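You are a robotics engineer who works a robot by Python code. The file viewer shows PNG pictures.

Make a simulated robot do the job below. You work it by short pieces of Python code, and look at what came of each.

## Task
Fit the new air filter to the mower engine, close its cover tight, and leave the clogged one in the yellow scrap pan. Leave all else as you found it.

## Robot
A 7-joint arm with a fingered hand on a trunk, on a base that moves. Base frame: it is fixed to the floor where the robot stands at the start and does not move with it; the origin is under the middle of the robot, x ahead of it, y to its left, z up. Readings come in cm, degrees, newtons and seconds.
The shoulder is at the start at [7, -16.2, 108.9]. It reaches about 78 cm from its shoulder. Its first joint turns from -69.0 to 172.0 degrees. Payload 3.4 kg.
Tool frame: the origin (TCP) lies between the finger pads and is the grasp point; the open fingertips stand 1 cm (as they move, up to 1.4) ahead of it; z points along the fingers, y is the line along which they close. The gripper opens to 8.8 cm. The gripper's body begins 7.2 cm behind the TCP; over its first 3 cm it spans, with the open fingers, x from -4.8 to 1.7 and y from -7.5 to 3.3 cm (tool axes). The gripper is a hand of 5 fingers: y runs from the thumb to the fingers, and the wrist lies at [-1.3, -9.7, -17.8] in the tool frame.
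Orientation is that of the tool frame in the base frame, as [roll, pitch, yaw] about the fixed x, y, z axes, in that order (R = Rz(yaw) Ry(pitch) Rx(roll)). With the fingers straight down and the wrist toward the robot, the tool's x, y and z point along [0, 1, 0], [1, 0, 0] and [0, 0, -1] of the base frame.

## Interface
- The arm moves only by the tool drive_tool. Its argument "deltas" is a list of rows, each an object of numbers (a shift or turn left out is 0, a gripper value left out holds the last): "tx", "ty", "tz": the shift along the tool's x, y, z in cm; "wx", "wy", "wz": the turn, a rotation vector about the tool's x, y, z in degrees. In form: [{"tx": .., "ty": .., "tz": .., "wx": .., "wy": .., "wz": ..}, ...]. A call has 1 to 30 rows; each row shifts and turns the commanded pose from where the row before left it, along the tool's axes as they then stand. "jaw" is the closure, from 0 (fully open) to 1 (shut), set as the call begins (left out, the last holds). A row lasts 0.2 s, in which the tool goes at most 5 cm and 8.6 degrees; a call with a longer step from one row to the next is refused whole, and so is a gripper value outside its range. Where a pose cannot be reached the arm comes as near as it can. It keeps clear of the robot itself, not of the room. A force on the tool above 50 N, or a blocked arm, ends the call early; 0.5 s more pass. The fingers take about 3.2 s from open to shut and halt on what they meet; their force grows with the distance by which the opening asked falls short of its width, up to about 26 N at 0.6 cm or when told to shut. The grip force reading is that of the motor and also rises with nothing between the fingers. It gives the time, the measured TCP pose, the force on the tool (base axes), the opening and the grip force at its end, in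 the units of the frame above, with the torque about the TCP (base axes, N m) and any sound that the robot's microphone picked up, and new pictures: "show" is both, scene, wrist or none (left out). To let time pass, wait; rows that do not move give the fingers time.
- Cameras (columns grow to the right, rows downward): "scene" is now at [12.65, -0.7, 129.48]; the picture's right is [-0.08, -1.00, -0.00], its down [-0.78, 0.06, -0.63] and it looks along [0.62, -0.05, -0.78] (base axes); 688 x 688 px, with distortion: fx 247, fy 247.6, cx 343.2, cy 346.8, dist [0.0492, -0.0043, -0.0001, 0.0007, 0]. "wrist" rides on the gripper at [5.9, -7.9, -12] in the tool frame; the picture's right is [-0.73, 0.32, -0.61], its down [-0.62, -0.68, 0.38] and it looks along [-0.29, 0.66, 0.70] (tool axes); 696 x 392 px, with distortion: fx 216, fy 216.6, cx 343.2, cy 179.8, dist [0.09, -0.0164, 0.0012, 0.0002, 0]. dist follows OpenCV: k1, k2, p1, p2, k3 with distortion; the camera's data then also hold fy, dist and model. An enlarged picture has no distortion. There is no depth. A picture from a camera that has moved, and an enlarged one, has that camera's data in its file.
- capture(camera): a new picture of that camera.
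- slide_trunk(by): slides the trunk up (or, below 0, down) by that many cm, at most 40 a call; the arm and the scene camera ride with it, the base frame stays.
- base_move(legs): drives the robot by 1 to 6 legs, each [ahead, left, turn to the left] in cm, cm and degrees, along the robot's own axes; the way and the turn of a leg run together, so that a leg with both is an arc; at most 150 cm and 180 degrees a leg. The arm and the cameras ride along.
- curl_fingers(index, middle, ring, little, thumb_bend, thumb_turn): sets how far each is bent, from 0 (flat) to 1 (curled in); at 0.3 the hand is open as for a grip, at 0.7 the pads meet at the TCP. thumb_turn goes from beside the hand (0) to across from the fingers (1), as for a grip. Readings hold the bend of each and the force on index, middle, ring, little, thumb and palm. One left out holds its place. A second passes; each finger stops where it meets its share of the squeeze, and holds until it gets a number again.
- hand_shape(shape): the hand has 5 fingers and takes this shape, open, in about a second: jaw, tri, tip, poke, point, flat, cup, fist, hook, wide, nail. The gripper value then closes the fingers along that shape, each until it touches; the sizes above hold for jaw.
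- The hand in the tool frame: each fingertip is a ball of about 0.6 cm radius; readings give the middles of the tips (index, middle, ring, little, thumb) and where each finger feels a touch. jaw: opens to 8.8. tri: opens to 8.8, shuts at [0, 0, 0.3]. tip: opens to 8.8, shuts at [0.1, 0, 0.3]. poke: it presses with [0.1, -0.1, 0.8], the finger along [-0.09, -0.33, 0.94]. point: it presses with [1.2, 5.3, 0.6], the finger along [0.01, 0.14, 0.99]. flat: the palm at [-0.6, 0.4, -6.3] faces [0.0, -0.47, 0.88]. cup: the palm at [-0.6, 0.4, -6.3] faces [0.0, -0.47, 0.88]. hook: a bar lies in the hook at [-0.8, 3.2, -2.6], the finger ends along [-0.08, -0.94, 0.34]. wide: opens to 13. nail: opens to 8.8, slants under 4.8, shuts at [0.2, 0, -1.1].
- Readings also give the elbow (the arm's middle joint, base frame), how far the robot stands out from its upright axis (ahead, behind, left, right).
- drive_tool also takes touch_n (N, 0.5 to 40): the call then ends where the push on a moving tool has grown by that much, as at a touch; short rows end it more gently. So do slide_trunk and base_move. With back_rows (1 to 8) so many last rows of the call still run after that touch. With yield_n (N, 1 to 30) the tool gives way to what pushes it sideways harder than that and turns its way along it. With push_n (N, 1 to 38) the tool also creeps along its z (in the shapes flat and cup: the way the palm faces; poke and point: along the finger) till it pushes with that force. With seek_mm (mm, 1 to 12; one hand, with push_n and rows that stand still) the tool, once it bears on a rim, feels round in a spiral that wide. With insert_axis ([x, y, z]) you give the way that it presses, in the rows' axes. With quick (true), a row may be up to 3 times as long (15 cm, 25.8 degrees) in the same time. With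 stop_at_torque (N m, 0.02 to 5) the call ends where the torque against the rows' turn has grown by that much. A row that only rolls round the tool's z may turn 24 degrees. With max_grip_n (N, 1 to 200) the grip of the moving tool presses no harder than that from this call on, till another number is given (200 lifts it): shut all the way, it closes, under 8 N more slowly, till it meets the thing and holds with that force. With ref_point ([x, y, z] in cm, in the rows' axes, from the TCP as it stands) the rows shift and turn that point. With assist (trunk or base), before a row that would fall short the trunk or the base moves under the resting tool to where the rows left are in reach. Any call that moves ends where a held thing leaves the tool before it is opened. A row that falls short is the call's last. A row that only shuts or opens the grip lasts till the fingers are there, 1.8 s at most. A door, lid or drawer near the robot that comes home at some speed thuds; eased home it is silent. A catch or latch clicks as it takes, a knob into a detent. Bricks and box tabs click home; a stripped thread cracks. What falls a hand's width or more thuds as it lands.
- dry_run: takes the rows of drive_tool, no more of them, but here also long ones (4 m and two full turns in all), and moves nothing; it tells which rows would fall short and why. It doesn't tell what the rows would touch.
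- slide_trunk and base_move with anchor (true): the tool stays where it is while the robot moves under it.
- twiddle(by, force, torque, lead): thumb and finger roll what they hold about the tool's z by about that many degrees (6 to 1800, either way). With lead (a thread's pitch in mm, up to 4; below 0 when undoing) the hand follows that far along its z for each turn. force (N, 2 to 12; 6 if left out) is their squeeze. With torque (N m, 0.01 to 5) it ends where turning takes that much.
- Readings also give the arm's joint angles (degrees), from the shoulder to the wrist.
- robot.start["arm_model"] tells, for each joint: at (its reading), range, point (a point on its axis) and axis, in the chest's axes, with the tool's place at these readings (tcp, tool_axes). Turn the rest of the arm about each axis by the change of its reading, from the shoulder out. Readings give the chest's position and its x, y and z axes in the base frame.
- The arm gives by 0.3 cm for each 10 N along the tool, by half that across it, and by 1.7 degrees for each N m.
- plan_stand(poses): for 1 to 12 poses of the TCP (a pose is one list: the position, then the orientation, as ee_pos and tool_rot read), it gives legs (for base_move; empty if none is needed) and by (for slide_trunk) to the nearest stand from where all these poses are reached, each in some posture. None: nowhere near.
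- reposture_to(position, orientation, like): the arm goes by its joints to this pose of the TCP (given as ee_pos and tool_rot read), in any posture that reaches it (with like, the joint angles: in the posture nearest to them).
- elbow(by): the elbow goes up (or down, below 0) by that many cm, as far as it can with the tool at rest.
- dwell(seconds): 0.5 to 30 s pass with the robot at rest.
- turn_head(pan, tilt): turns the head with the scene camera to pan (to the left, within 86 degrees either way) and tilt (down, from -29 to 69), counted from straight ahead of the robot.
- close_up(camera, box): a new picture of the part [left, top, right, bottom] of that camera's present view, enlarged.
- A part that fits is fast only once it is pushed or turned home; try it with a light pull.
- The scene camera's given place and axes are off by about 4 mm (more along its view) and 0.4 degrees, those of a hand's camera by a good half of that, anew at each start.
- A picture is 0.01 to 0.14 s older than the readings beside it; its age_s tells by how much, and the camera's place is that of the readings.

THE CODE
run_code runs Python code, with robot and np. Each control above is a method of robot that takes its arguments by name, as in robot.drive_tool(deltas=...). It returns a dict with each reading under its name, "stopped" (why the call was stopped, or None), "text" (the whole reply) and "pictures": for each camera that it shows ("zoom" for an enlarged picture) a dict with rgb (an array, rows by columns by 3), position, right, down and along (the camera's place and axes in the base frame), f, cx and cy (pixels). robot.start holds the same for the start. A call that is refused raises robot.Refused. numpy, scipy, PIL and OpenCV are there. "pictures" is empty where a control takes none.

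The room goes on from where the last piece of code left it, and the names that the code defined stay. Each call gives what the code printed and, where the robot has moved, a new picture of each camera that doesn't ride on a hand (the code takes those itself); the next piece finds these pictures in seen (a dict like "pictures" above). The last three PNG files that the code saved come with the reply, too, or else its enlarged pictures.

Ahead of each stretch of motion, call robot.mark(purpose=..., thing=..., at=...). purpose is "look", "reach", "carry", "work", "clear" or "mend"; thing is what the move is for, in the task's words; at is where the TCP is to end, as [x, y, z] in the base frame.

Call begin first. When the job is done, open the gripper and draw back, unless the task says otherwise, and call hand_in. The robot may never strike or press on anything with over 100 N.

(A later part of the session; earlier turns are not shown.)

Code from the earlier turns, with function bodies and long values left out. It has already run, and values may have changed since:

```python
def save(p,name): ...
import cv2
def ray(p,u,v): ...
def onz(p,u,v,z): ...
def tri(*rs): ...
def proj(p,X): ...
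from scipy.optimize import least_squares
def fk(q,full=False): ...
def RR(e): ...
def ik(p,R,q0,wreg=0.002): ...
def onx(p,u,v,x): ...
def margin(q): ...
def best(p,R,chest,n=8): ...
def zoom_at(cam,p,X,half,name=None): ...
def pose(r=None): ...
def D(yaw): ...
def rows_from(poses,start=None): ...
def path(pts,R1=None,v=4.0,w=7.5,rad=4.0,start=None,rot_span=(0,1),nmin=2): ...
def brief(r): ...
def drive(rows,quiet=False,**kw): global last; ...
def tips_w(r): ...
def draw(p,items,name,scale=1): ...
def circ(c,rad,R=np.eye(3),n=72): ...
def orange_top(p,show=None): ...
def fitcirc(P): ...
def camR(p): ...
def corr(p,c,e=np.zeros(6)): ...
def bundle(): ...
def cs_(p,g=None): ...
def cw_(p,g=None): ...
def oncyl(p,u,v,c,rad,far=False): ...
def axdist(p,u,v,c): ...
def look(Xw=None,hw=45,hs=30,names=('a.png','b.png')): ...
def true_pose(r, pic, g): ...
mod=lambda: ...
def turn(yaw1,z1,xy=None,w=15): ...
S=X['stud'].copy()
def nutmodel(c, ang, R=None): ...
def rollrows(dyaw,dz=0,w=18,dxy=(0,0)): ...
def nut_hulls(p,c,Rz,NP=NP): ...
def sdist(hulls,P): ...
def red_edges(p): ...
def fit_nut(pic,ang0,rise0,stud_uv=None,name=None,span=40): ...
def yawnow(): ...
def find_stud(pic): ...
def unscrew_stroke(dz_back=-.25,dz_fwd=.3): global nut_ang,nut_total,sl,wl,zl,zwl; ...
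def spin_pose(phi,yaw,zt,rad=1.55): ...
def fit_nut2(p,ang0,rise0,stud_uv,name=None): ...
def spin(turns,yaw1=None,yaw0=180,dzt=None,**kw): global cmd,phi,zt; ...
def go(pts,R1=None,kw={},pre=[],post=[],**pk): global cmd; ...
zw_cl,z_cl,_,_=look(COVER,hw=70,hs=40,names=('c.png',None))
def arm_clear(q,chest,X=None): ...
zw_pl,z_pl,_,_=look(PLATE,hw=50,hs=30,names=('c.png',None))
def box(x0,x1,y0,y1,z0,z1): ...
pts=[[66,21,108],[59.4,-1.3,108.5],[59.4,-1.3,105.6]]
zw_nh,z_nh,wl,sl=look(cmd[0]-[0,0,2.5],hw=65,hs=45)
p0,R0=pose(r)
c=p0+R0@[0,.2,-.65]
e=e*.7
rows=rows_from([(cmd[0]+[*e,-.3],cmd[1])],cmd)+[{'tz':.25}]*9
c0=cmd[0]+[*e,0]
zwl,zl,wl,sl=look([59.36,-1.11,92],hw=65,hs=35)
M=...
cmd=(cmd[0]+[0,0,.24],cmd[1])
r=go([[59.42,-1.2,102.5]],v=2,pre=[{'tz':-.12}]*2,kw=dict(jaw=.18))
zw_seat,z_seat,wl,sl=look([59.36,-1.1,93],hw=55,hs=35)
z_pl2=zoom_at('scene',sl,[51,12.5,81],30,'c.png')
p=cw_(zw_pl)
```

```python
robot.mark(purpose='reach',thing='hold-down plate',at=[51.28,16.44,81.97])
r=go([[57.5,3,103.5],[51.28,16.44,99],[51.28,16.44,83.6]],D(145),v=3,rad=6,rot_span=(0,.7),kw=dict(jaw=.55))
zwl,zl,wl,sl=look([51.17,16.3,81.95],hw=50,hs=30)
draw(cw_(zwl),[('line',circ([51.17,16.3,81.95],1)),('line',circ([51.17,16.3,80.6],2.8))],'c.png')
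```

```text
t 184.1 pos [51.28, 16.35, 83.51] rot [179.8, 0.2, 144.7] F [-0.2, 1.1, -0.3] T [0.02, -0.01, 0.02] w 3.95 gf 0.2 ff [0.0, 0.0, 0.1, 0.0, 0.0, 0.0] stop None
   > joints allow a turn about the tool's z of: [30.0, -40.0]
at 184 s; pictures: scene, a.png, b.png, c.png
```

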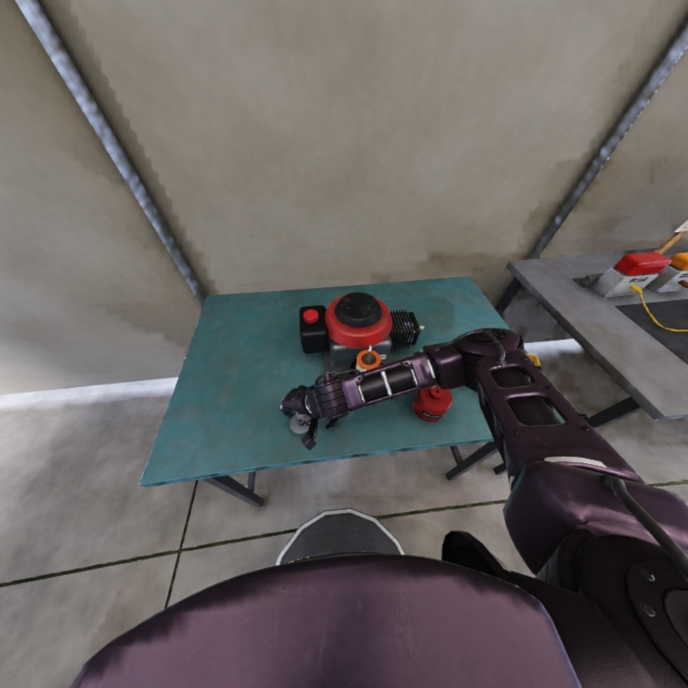

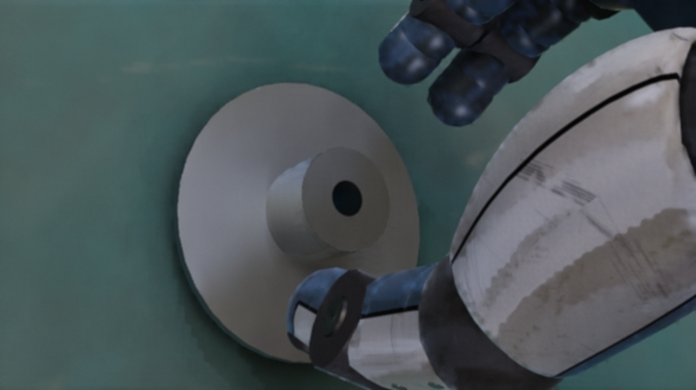

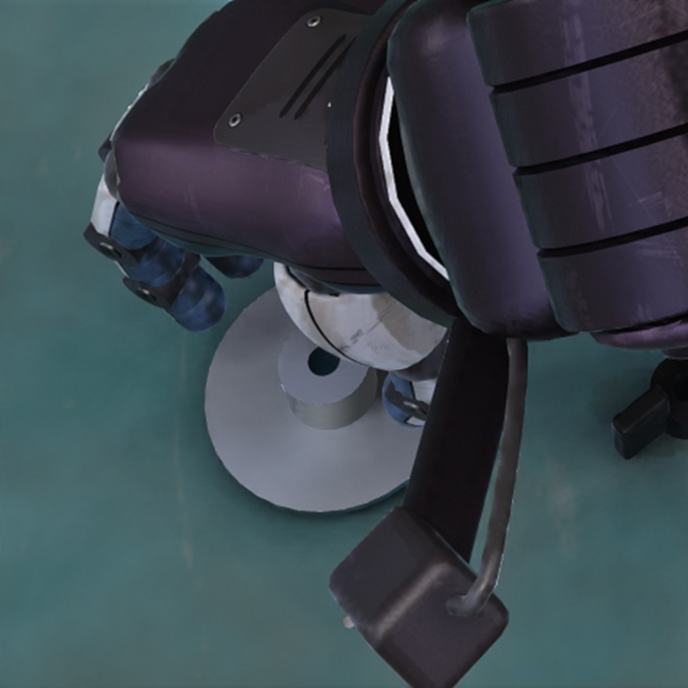

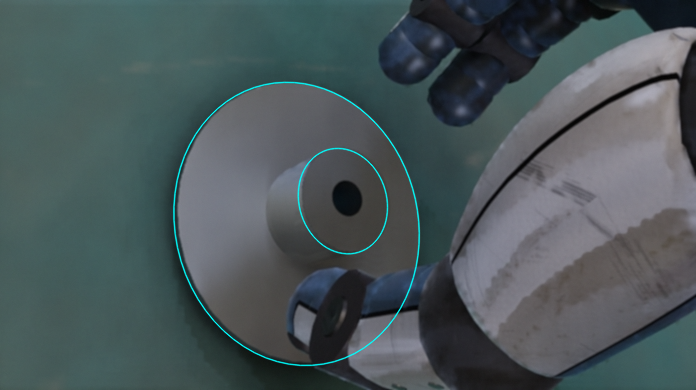

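```python
r=go([[51.3,16.5,82.08]],v=.6)
r=drive([{},{}],jaw=1,max_grip_n=11); print(r['fingertips'])
if r['gripper_force']<7 or min(r['finger forces'][:2])<1: r=drive([{}]*4)
assert r['gripper_force']>7 and r['grip_width']>.6
r_pg2=r; zw_pg2,_,_,_=look(hw=60,names=('c.png',None))
robot.mark(purpose='carry',thing='hold-down plate',at=[59.36,-1.0,96.3])
r=go([[52,15.5,105],[59.5,-.95,106],[59.5,-.95,102.9]],D(165),v=3,rad=7,rot_span=(.2,.9)); print(r['fingertips'])
r_ph=r; zw_ph,z_ph,wl,sl=look(cmd[0]-[0,0,3],hw=60,hs=40)
```

```text
t 185.3 pos [51.28, 16.42, 82.09] rot [179.8, 0.2, 144.7] F [0.5, 1.0, 0.0] T [-0.01, -0.02, -0.02] w 3.95 gf 0.1 ff [0.1, 0.0, 0.0, 0.1, 0.0, 0.0] stop None
   > joints allow a turn about the tool's z of: [30.0, -40.0]
t 187.7 pos [51.28, 16.42, 82.1] rot [179.7, 0.2, 144.7] F [0.8, 0.1, -0.2] T [-0.01, -0.06, 0.0] w 1.38 gf 9.1 ff [3.7, 4.6, 0.0, 0.0, 8.1, 0.0] stop None
   > mean force: [-0.05, -0.18, 0.08]
   > touch: [[0.47, 0.83, 0.34], [-0.63, 0.91, 0.32], -, -, [-0.02, -0.93, 0.15]]
   > joints allow a turn about the tool's z of: [30.0, -40.0]
[[0.73, 1.15, 0.32], [-0.8, 1.07, 0.27], [-2.0, -0.6, -5.24], [-3.01, -0.74, -5.59], [-0.01, -1.32, 0.19]]
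t 191.6 pos [59.41, -0.99, 102.83] rot [179.8, 0.1, 164.9] F [-0.1, 0.1, 0.0] T [0.0, 0.0, -0.03] w 1.31 gf 11.1 ff [4.4, 7.1, 0.1, 0.1, 10.6, 0.0] stop None
   > touch: [[0.48, 0.82, 0.31], [-0.62, 0.91, 0.3], -, -, [0.02, -0.98, 0.19]]
   > joints allow a turn about the tool's z of: [180.0, -70.0]
[[0.73, 1.15, 0.32], [-0.8, 1.07, 0.27], [-2.11, -0.27, -5.46], [-3.1, -0.37, -5.87], [-0.05, -1.42, 0.14]]
at 192 s; pictures: scene, c.png, a.png, b.png
```

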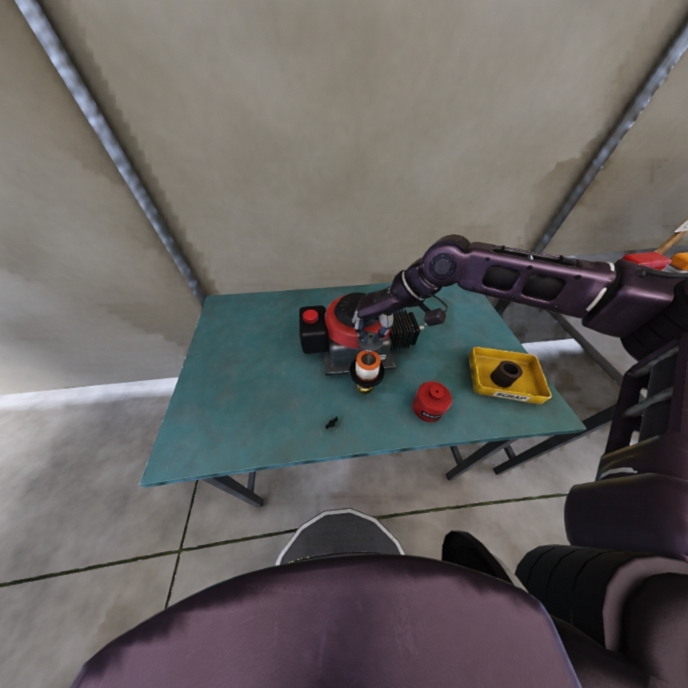

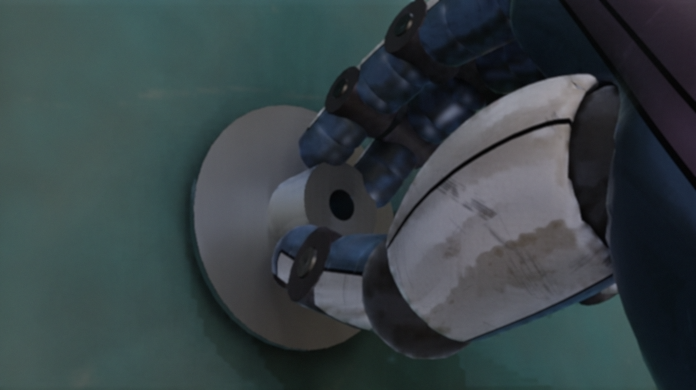

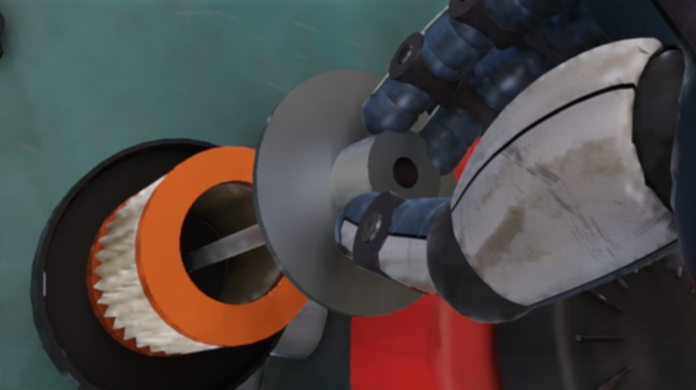

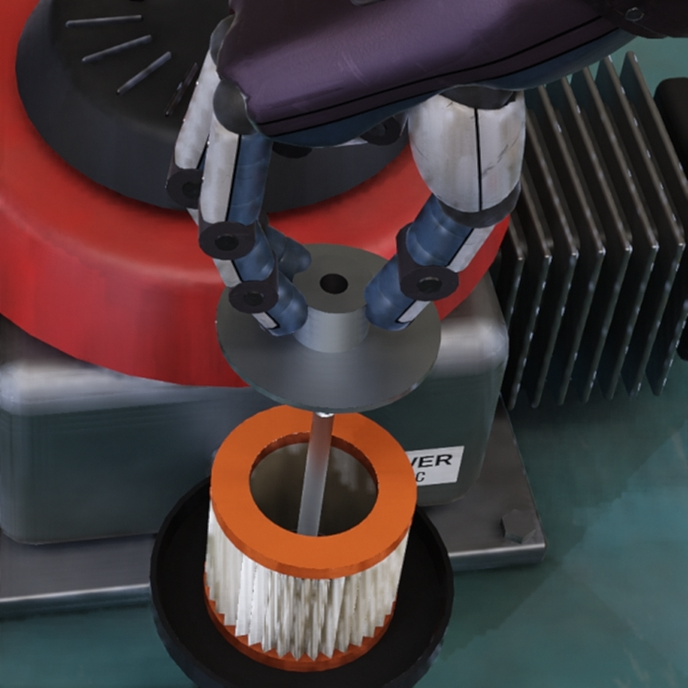

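```python
def shifted(p,X,uv):
    # move the camera sideways so that X projects on uv
    p=dict(p); d=(np.array(uv,float)-proj(p,X)[0])*((np.array(X)-p['position'])@p['along'])/p['f']
    p['position']=p['position']-d[0]*p['right']-d[1]*p['down']; return p
def circ_res(p,uvs,c,rad,n):
    out=[]
    for u,v in uvs:
        o,d=ray(p,u,v); X=o+d*((c-o)@n)/(d@n); out.append(np.linalg.norm(X-c)-rad)
    return np.array(out)
def nvec(a): n=np.array([a[0],a[1],1.]); return n/np.linalg.norm(n)
def ring_outer(pic,p,c):
    # far half of the orange top's outline
    hsv=cv2.cvtColor(pic['rgb'],cv2.COLOR_RGB2HSV)
    m=((hsv[...,0]>6)&(hsv[...,0]<20)&(hsv[...,1]>150)&(hsv[...,2]>125)).astype(np.uint8)
    P=np.vstack([k[:,0] for k in cv2.findContours(m,cv2.RETR_LIST,cv2.CHAIN_APPROX_NONE)[0]]).astype(float)[::2]
    W=np.array([onz(p,u,v,c[2]) for u,v in P]); rel=W[:,:2]-c[:2]; rad=np.linalg.norm(rel,axis=1)
    away=(c-p['position'])[:2]; away/=np.linalg.norm(away); cosang=rel@away/rad
    A=W[(abs(rad-2.8)<.25)&(cosang>0)];B=W[(abs(rad-1.74)<.25)&(cosang<0)]
    s=least_squares(lambda x:np.r_[np.linalg.norm(A[:,:2]-x,axis=1)-2.8,np.linalg.norm(B[:,:2]-x,axis=1)-1.74],c[:2],loss='cauchy',f_scale=.03)
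    return np.r_[s.x,c[2]]
c=np.r_[S[:2],94.62]
pw=shifted(cw_(zw_seat),S,(707/1.5,214/1.5)); ps_=shifted(cs_(z_seat),S,(349,185))
a,b=ring_outer(zw_seat,pw,c),ring_outer(z_seat,ps_,c); print(a,b)
FT=tri(ray(pw,*proj(pw,a)[0]),ray(ps_,*proj(ps_,b)[0])); print(FT); FTw,FTs=a,b
pw=cw_(zw_ph); ps_=cs_(z_ph)
a,b=ring_outer(zw_ph,pw,c),ring_outer(z_ph,ps_,c); print('now',a,b)
pw=shifted(pw,FTw,proj(pw,a)[0]); ps_=shifted(ps_,FTs,proj(ps_,b)[0])
rw=[(256,180),(260,138),(278,98),(310,76),(345,69),(380,76),(360,315),(400,310),(425,295)]
rsn=[(217,335),(222,359),(250,391),(290,407),(330,410),(375,403),(415,383),(440,342)]
def f(x):
    n=nvec(x[3:]); return np.r_[(proj(pw,x[:3])[0]-[405,171.5])/50,(proj(ps_,x[:3])[0]-[333.5,284])/45,circ_res(pw,rw,x[:3]-1.35*n,2.78,n),circ_res(ps_,rsn,x[:3]-1.35*n,2.78,n)]
s=least_squares(f,[59.4,-1,102.8,0,0]); print(s.x[:3],np.degrees(s.x[3:]),s.fun)
hb=s.x[:3]-2*nvec(s.x[3:]); print('hole bottom',hb,'to stud',S-hb)
```

```text
[59.31 -1.01 94.62] [59.26 -1.06 94.62]
(array([59.26, -1.04, 94.66]), [0.03, 0.03])
now [59.17 -1.12 94.62] [59.26 -1.07 94.62]
[ 59.34  -0.82 102.72] [-0.88  1.43] [-0.09 -0.08 -0.08  0.05 -0.06 -0.03  0.04  0.02  0.03  0.05  0.05  0.03
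  0.02 -0.03  0.09  0.14  0.07 -0.02 -0.03  0.04  0.06]
hole bottom [ 59.37  -0.87 100.72] to stud [-0.   -0.24 -0.92]
at 192 s; pictures: none, as the robot has not moved
```

```python
zA=zoom_at('wrist',wl,[59.36,-1.1,97.6],33,'a.png'); zB=zoom_at('scene',sl,[59.36,-1.1,98.8],22,'b.png')
pw=cw_(zA); ps_=cs_(zB)
L=[('line',np.array([[*S[:2],z] for z in (90,104)]))]
draw(pw,L,'a.png',1.5); draw(ps_,L,'b.png',1.3)
```

```text
at 192 s; pictures: a.png, b.png
```

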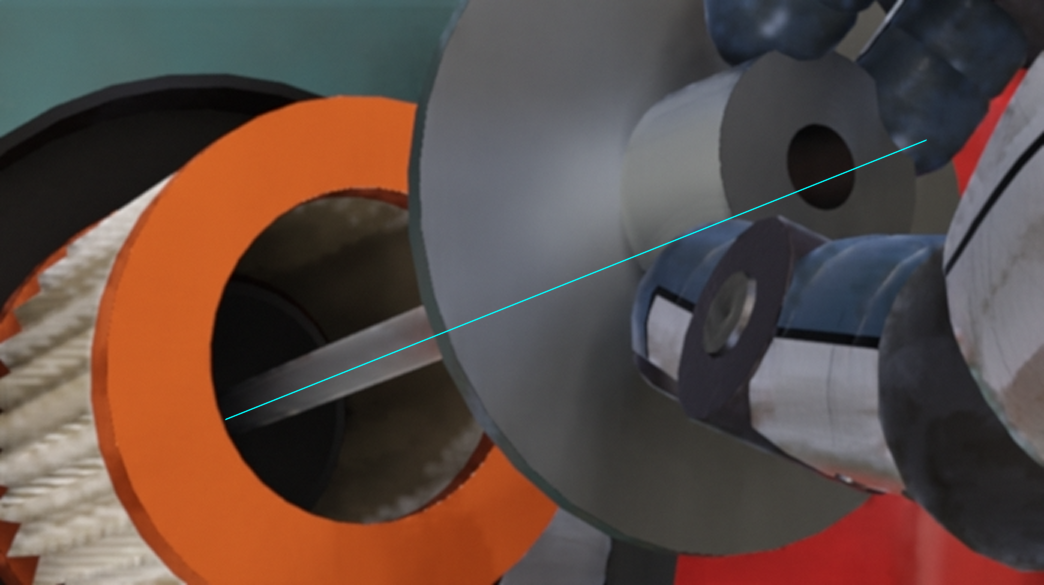

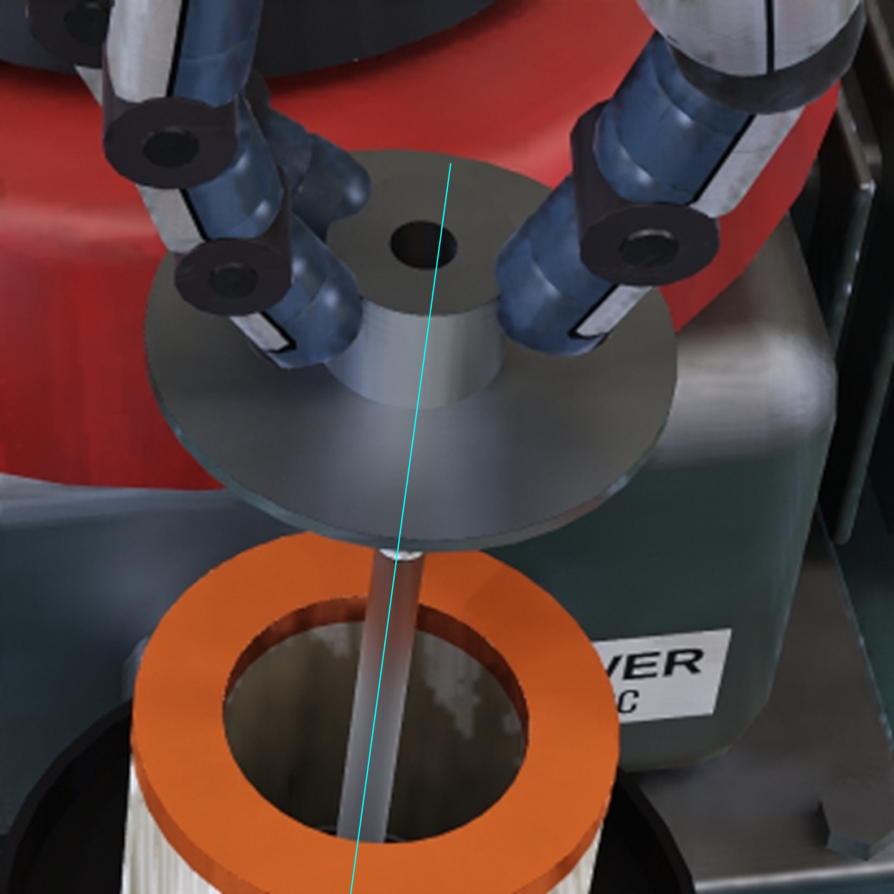

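```python
c0=cmd[0]+[-.07,-.16,-.2]
rows=rows_from([(c0,cmd[1])],cmd)+[{'tz':.2}]*8+[{'tz':.35}]*4
r=drive(rows,touch_n=2.5)
cmd=(np.r_[c0[:2],c0[2]-3.0 if r['stopped'] is None else r['ee_pos'][2]],cmd[1]); print(r['fingertips'])
zwl,zl,wl,sl=look([59.36,-1.1,98],hw=45,hs=28)
draw(cw_(zwl),L,'a.png',1.5); draw(cs_(zl),L,'b.png',1.3)
```

```text
t 194.6 pos [59.29, -1.15, 99.54] rot [179.8, 0.1, 164.9] F [0.9, 0.5, 0.1] T [0.04, 0.0, -0.02] w 1.32 gf 10.8 ff [4.2, 7.1, 0.0, 0.0, 10.1, 0.1] stop None
   > touch: [[0.5, 0.78, 0.3], [-0.55, 0.8, 0.38], -, -, [0.14, -1.05, 0.2]]
   > joints allow a turn about the tool's z of: [190.0, -80.0]
[[0.73, 1.15, 0.32], [-0.83, 1.09, 0.3], [-2.11, -0.27, -5.46], [-3.1, -0.37, -5.87], [0.07, -1.5, 0.15]]
at 195 s; pictures: scene, a.png, b.png
```

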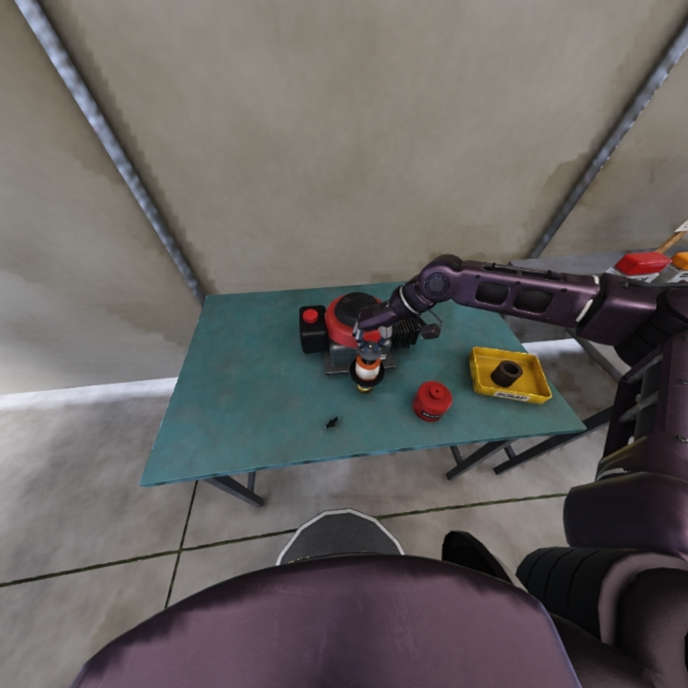

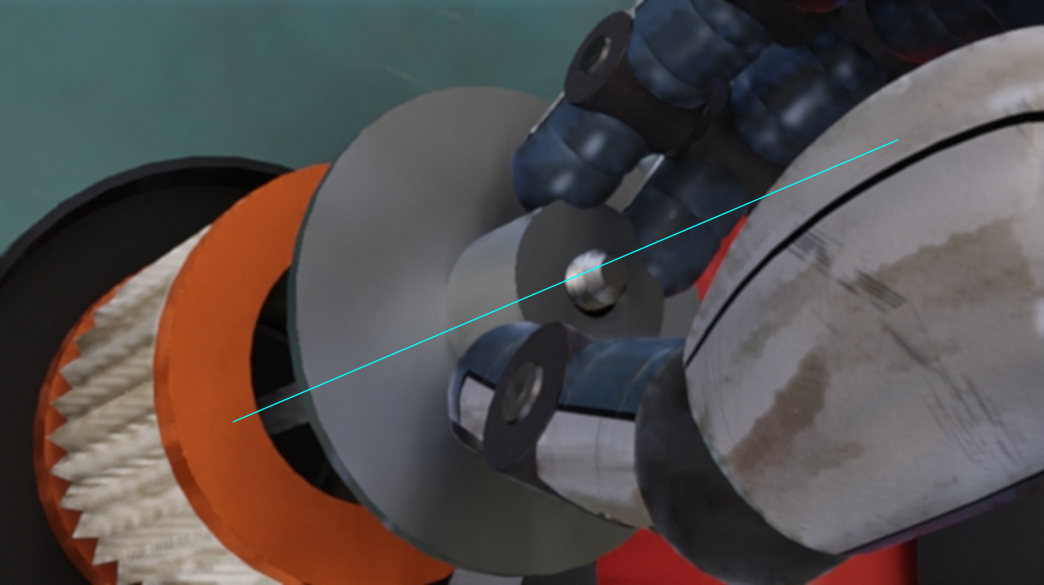

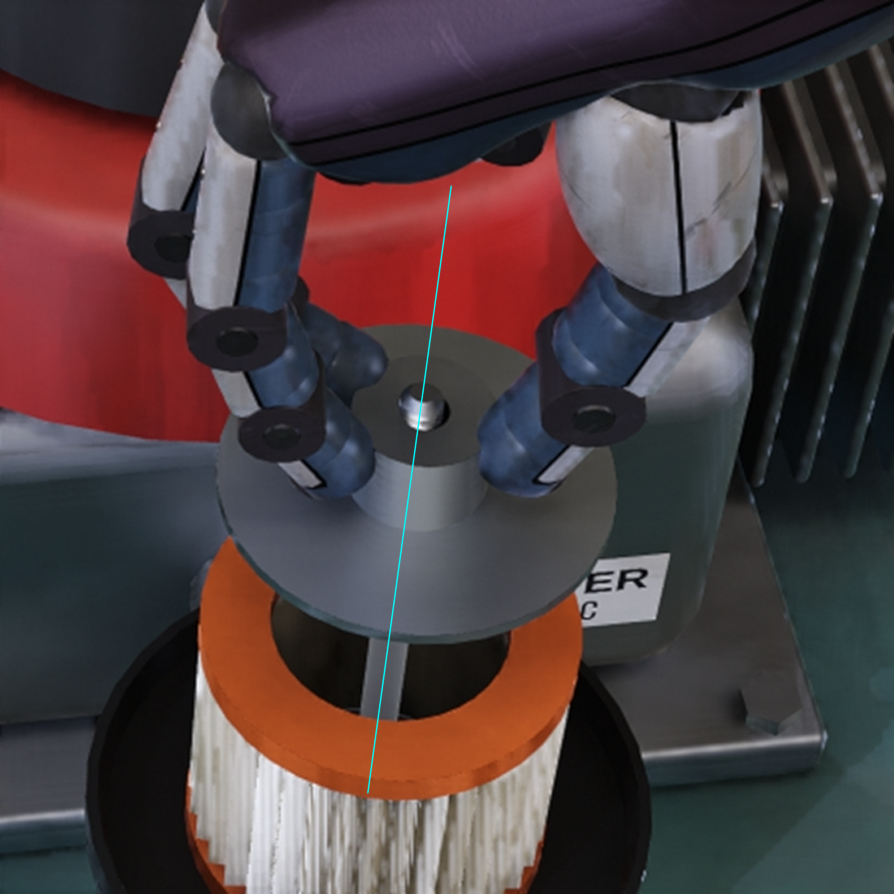

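```python
c0=cmd[0]+[.03,.07,-.4]
rows=rows_from([(c0,cmd[1])],cmd)+[{'tz':.45}]*4+[{'tz':.2}]*8
r=drive(rows,touch_n=4)
cmd=(np.r_[c0[:2],c0[2]-3.4 if r['stopped'] is None else r['ee_pos'][2]],cmd[1]); print(r['fingertips'])
zwl,zl,wl,sl=look([59.36,-1.1,95.5],hw=50,hs=28)
M=[('line',circ([*S[:2],z],rad)) for z,rad in ((S[2],.2),(96.2,1.0),(94.85,2.8),(89.55,2.8))]
draw(cw_(zwl),M,'a.png',1.5); draw(cs_(zl),M,'b.png',1.3)
z_cv=zoom_at('scene',sl,[53,-17,86],30,'c.png'); print(proj(cs_(z_cv),[52.85,-17.05,88.65]),onz(cw_(zw_cl),342,201.5,88.65))
```

```text
t 197.7 pos [59.3, -1.04, 96.29] rot [179.8, 0.2, 164.9] F [-1.7, 0.8, 1.2] T [-0.01, -0.01, 0.0] w 1.28 gf 11.0 ff [4.3, 6.9, 0.0, 0.1, 10.6, 0.0] stop stopped in row 13: the force on the tool changed by as much as was asked; the commanded pose now lies on the row's line, as far along as the tool got
   > touch: [[0.53, 0.77, 0.37], [-0.64, 0.8, 0.39], -, -, [-0.16, -1.0, 0.3]]
   > joints allow a turn about the tool's z of: [190.0, -90.0]
   > stopped in row 13: the force on the tool changed by as much as was asked; the commanded pose now lies on the row's line, as far along as the tool got
[[0.73, 0.94, 0.37], [-0.86, 1.1, 0.24], [-2.11, -0.27, -5.46], [-3.1, -0.37, -5.87], [-0.1, -1.39, 0.27]]
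[[355.75 306.18]] [ 52.74 -17.17  88.65]
at 198 s; pictures: scene, a.png, b.png, c.png
```

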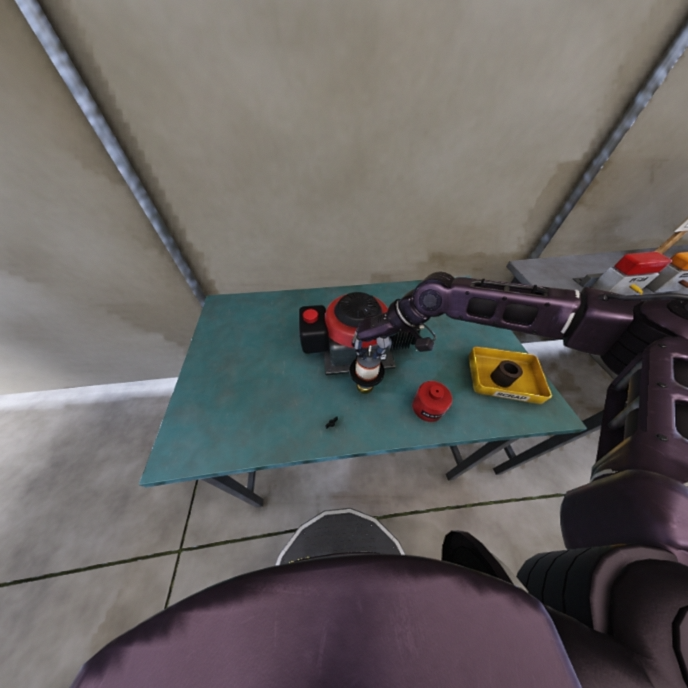

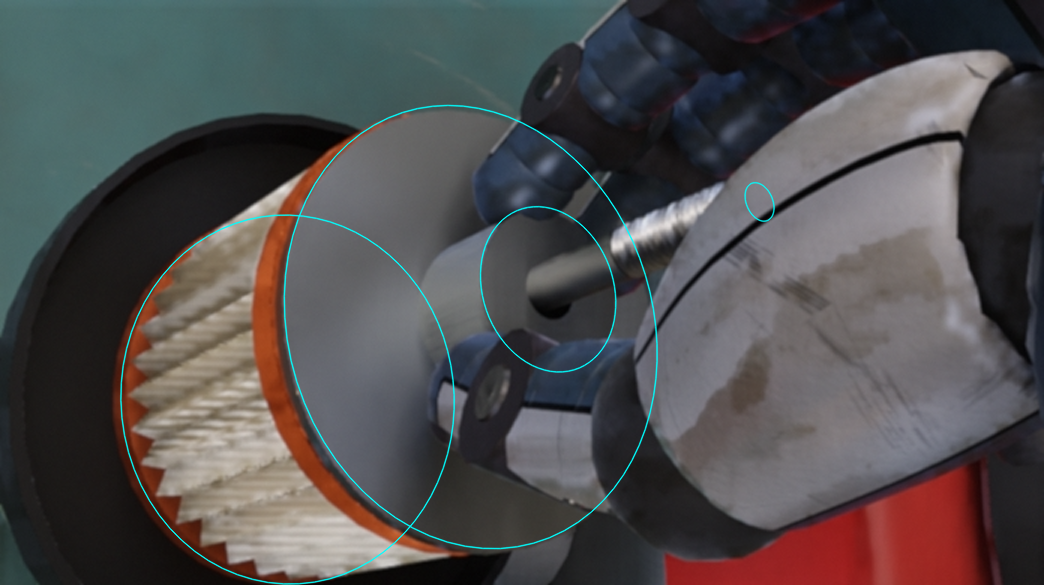

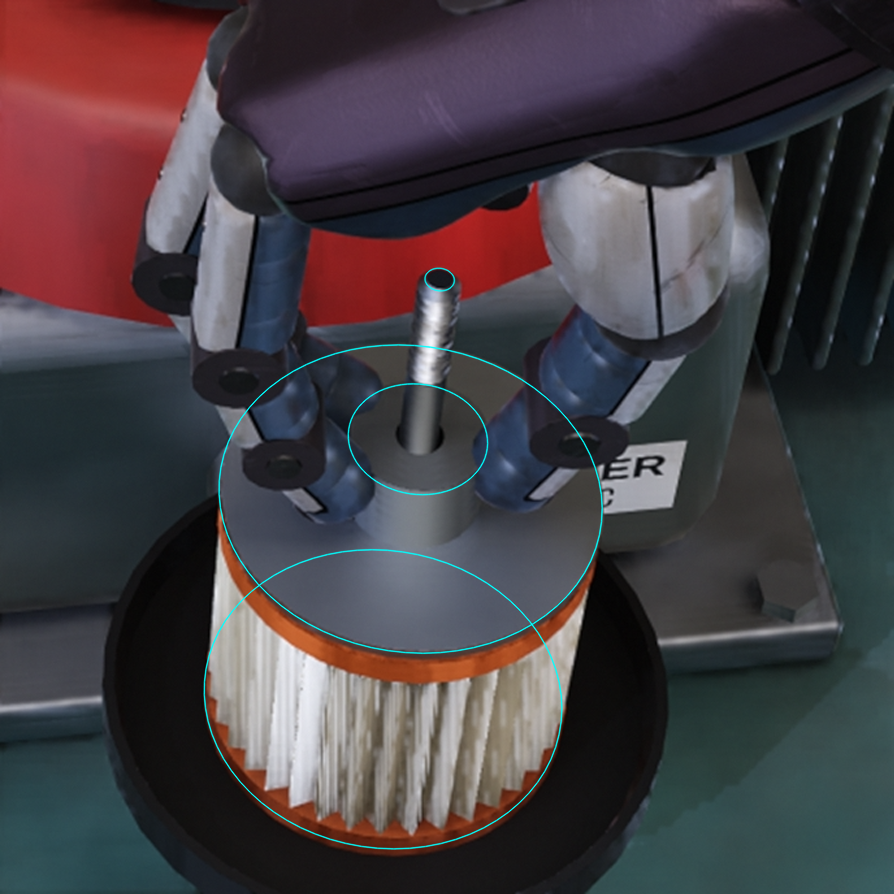

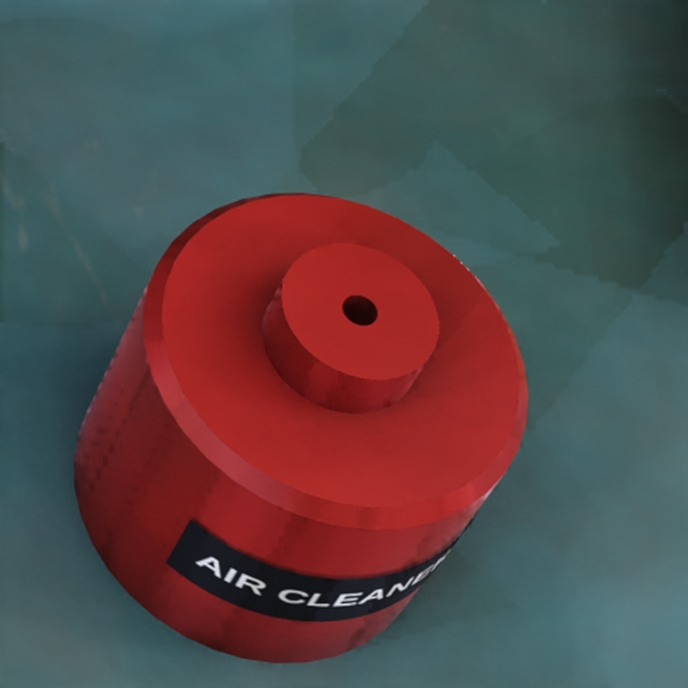

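```python
robot.mark(purpose='clear',thing='hold-down plate',at=[59.4,-1.1,102])
cmd=(cmd[0]+[0,0,.24],cmd[1])
r=go([[59.42,-1.1,102]],v=1.8,pre=[{'tz':-.12}]*2,kw=dict(jaw=.44))
assert r['grip_width']>4
_,z_pon,wl,sl=look([59.36,-1.1,95],hw=55,hs=28,names=(None,None)); draw(cs_(z_pon),M,'c.png')
robot.mark(purpose='reach',thing='air filter cover',at=[52.8,-17.1,88.45])
r=go([[58,-5,103],[52.9,-17.05,100],[52.9,-17.05,90.5]],D(160),v=2.6,rad=6)
zwl,zl,wl,sl=look([52.75,-17.17,88.65],hw=55,hs=30)
draw(cw_(zwl),[('line',circ([52.75,-17.17,88.65],1.6)),('line',circ([52.75,-17.17,88.65],.35))],'a.png')
```

```text
t 199.6 pos [59.08, -1.18, 102.06] rot [179.8, 0.1, 164.8] F [-0.1, -0.1, 0.3] T [0.02, -0.02, -0.01] w 4.85 gf 0.1 ff [0.0, 0.0, 0.1, 0.0, 0.0, 0.0] stop None
   > joints allow a turn about the tool's z of: [180.0, -80.0]
t 202.6 pos [52.76, -16.93, 90.49] rot [179.8, 0.3, 159.8] F [0.3, 0.0, -0.3] T [0.03, -0.01, 0.01] w 4.85 gf 0.1 ff [0.1, 0.0, 0.1, 0.1, 0.0, 0.0] stop None
   > joints allow a turn about the tool's z of: [20.0, -150.0]
at 203 s; pictures: scene, c.png, b.png, a.png
```

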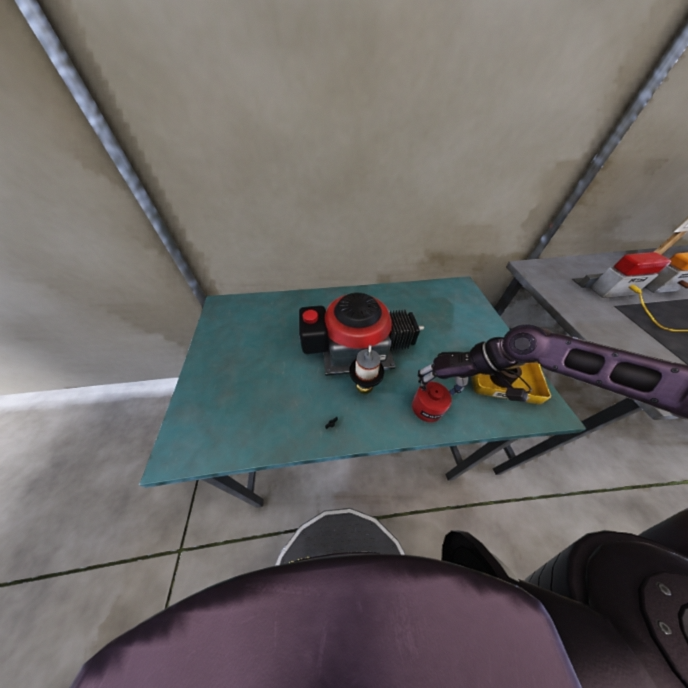

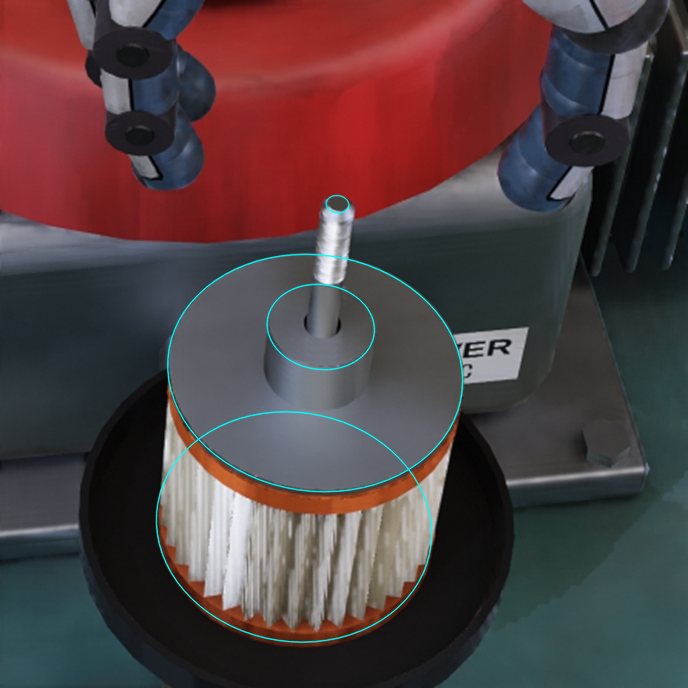

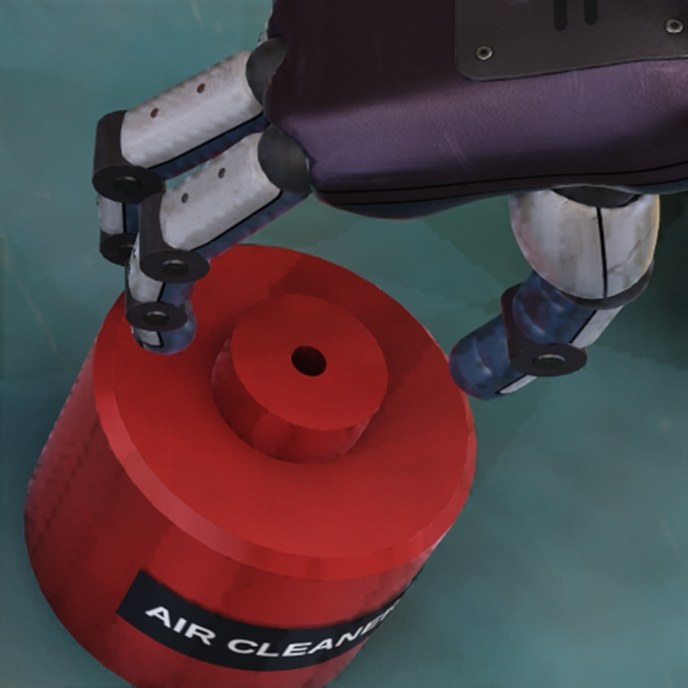

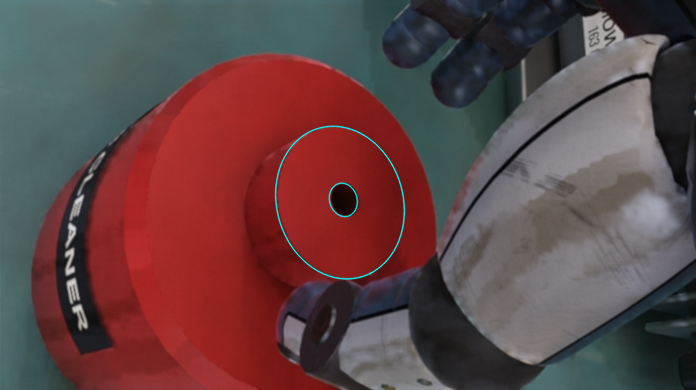

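```python
r=go([[52.92,-17.15,88.5]],v=.7)
r=drive([{},{}],jaw=1,max_grip_n=16); print(r['fingertips'])
if r['gripper_force']<9 or min(r['finger forces'][:2])<1: r=drive([{}]*4)
assert r['gripper_force']>9 and r['grip_width']>1.8
robot.mark(purpose='carry',thing='air filter cover',at=[59.36,-1.05,98.05])
r=go([[53,-17,113],[59.45,-1.05,113.5],[59.45,-1.05,103.7]],D(165),v=2.8,rad=4,rot_span=(.2,.8)); print(r['fingertips'])
r_ch=r; zw_ch,z_ch,wl,sl=look([59.36,-1.1,99],hw=75,hs=45)
p0,R0=pose(r); c=p0+R0@[0,-.1,-.22]
MC=lambda c,R=np.eye(3):[('line',circ(c+R[:,2]*z,rad,R)) for z,rad in ((0,.35),(0,1.6),(-1.55,3.62),(-8.72,4.0))]+[('line',circ([*S[:2],90.3],4.38),(0,255,0))]
draw(cw_(zw_ch),MC(c),'a.png',1.5); draw(cs_(z_ch),MC(c),'b.png',1.3)
```

```text
t 204.0 pos [52.71, -17.03, 88.59] rot [179.8, 0.3, 159.8] F [0.1, -0.3, 0.6] T [0.01, 0.0, -0.04] w 4.85 gf 0.1 ff [0.1, 0.1, 0.1, 0.0, 0.0, 0.1] stop None
   > joints allow a turn about the tool's z of: [20.0, -160.0]
t 206.2 pos [52.73, -17.02, 88.61] rot [179.8, 0.3, 159.8] F [0.2, 0.1, 0.7] T [0.0, 0.0, 0.02] w 2.46 gf 12.0 ff [5.2, 5.7, 0.1, 0.1, 10.4, 0.0] stop None
   > mean force: [0.02, 0.09, 0.34]
   > touch: [[0.56, 1.32, 0.35], [-0.62, 1.36, 0.33], -, -, [-0.05, -1.65, 0.21]]
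   > joints allow a turn about the tool's z of: [20.0, -160.0]
[[0.71, 1.56, 0.36], [-0.78, 1.76, 0.28], [-2.13, -0.57, -5.25], [-3.03, -0.74, -5.69], [0.04, -1.96, 0.19]]
t 210.6 pos [59.38, -1.09, 103.83] rot [-179.9, 0.1, 164.5] F [0.1, -0.7, -1.2] T [-0.05, 0.01, 0.0] w 2.07 gf 16.3 ff [6.4, 7.8, 0.0, 0.0, 14.7, 0.0] stop None
   > touch: [[0.57, 1.34, 0.25], [-0.57, 1.42, 0.29], -, -, [0.08, -1.62, 0.34]]
   > joints allow a turn about the tool's z of: [180.0, -70.0]
[[0.76, 1.67, 0.35], [-0.82, 1.69, 0.25], [-2.09, -0.42, -5.41], [-3.1, -0.54, -5.9], [0.06, -2.01, 0.28]]
at 211 s; pictures: scene, a.png, b.png
```

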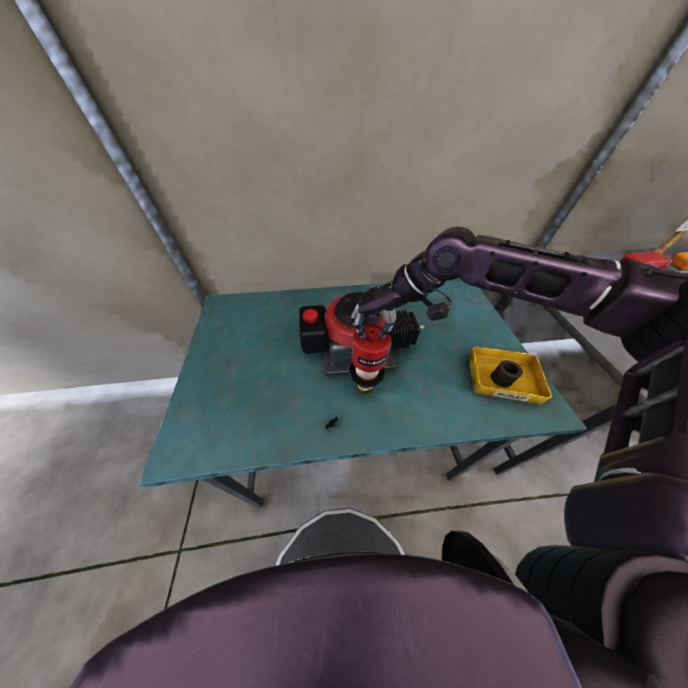

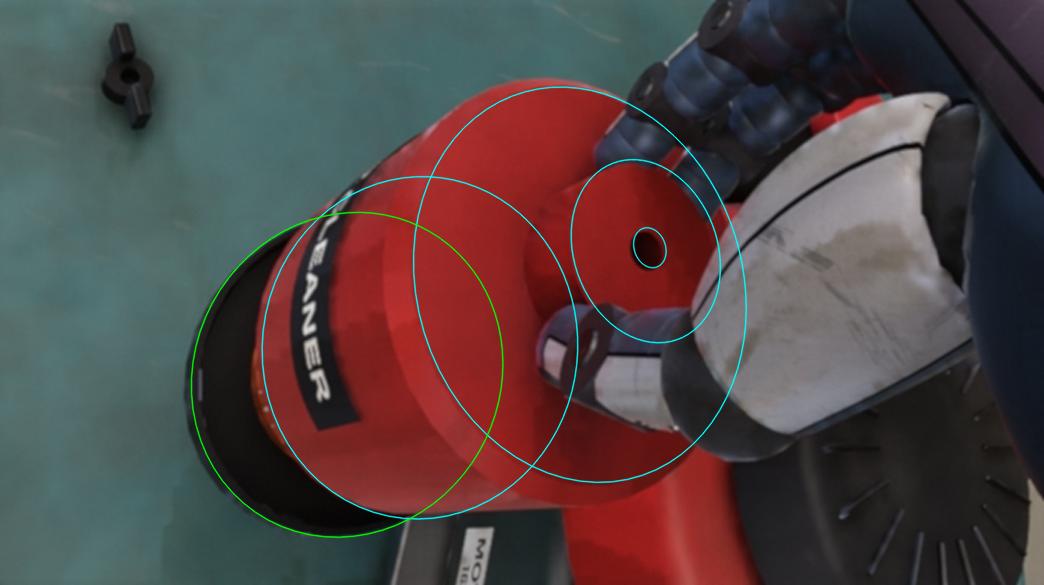

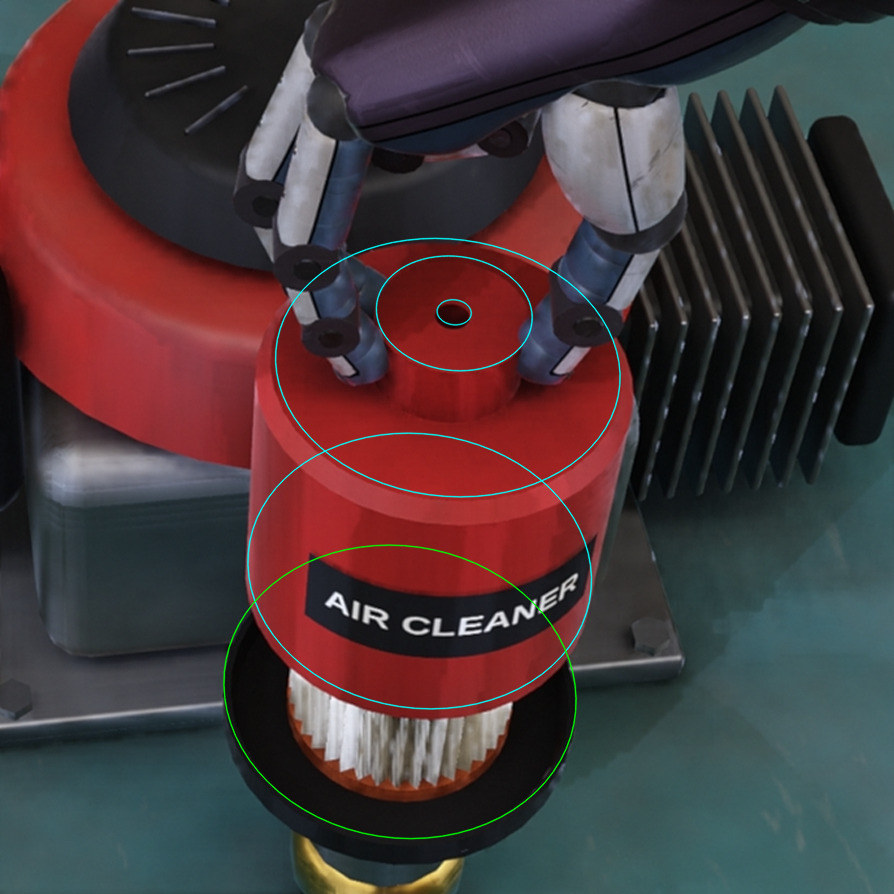

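```python
c0=cmd[0]+[.02,.06,-.5]
rows=rows_from([(c0,cmd[1])],cmd)+[{'tz':.45}]*2+[{'tz':.2}]*8+[{'tz':.35}]*4
r=drive(rows,touch_n=3)
cmd=(np.r_[c0[:2],c0[2]-3.9 if r['stopped'] is None else r['ee_pos'][2]],cmd[1]); print(r['fingertips'])
zwl,zl,wl,sl=look([59.36,-1.1,96],hw=75,hs=38)
p0,R0=pose(r); c=p0+R0@[0,-.1,-.22]
draw(cw_(zwl),MC(c),'a.png',1.5); draw(cs_(zl),MC(c),'b.png',1.3)
```

```text
t 214.1 pos [59.29, -0.94, 99.38] rot [-179.9, 0.2, 164.5] F [0.7, 0.1, -0.4] T [0.03, -0.01, -0.02] w 2.11 gf 16.4 ff [6.5, 8.2, 0.0, 0.0, 15.0, 0.0] stop None
   > touch: [[0.66, 1.3, 0.4], [-0.57, 1.39, 0.33], -, -, [0.11, -1.59, 0.15]]
   > joints allow a turn about the tool's z of: [190.0, -80.0]
[[0.76, 1.67, 0.35], [-0.82, 1.69, 0.25], [-2.09, -0.42, -5.41], [-3.1, -0.54, -5.9], [0.08, -1.97, 0.25]]
at 214 s; pictures: scene, a.png, b.png
```

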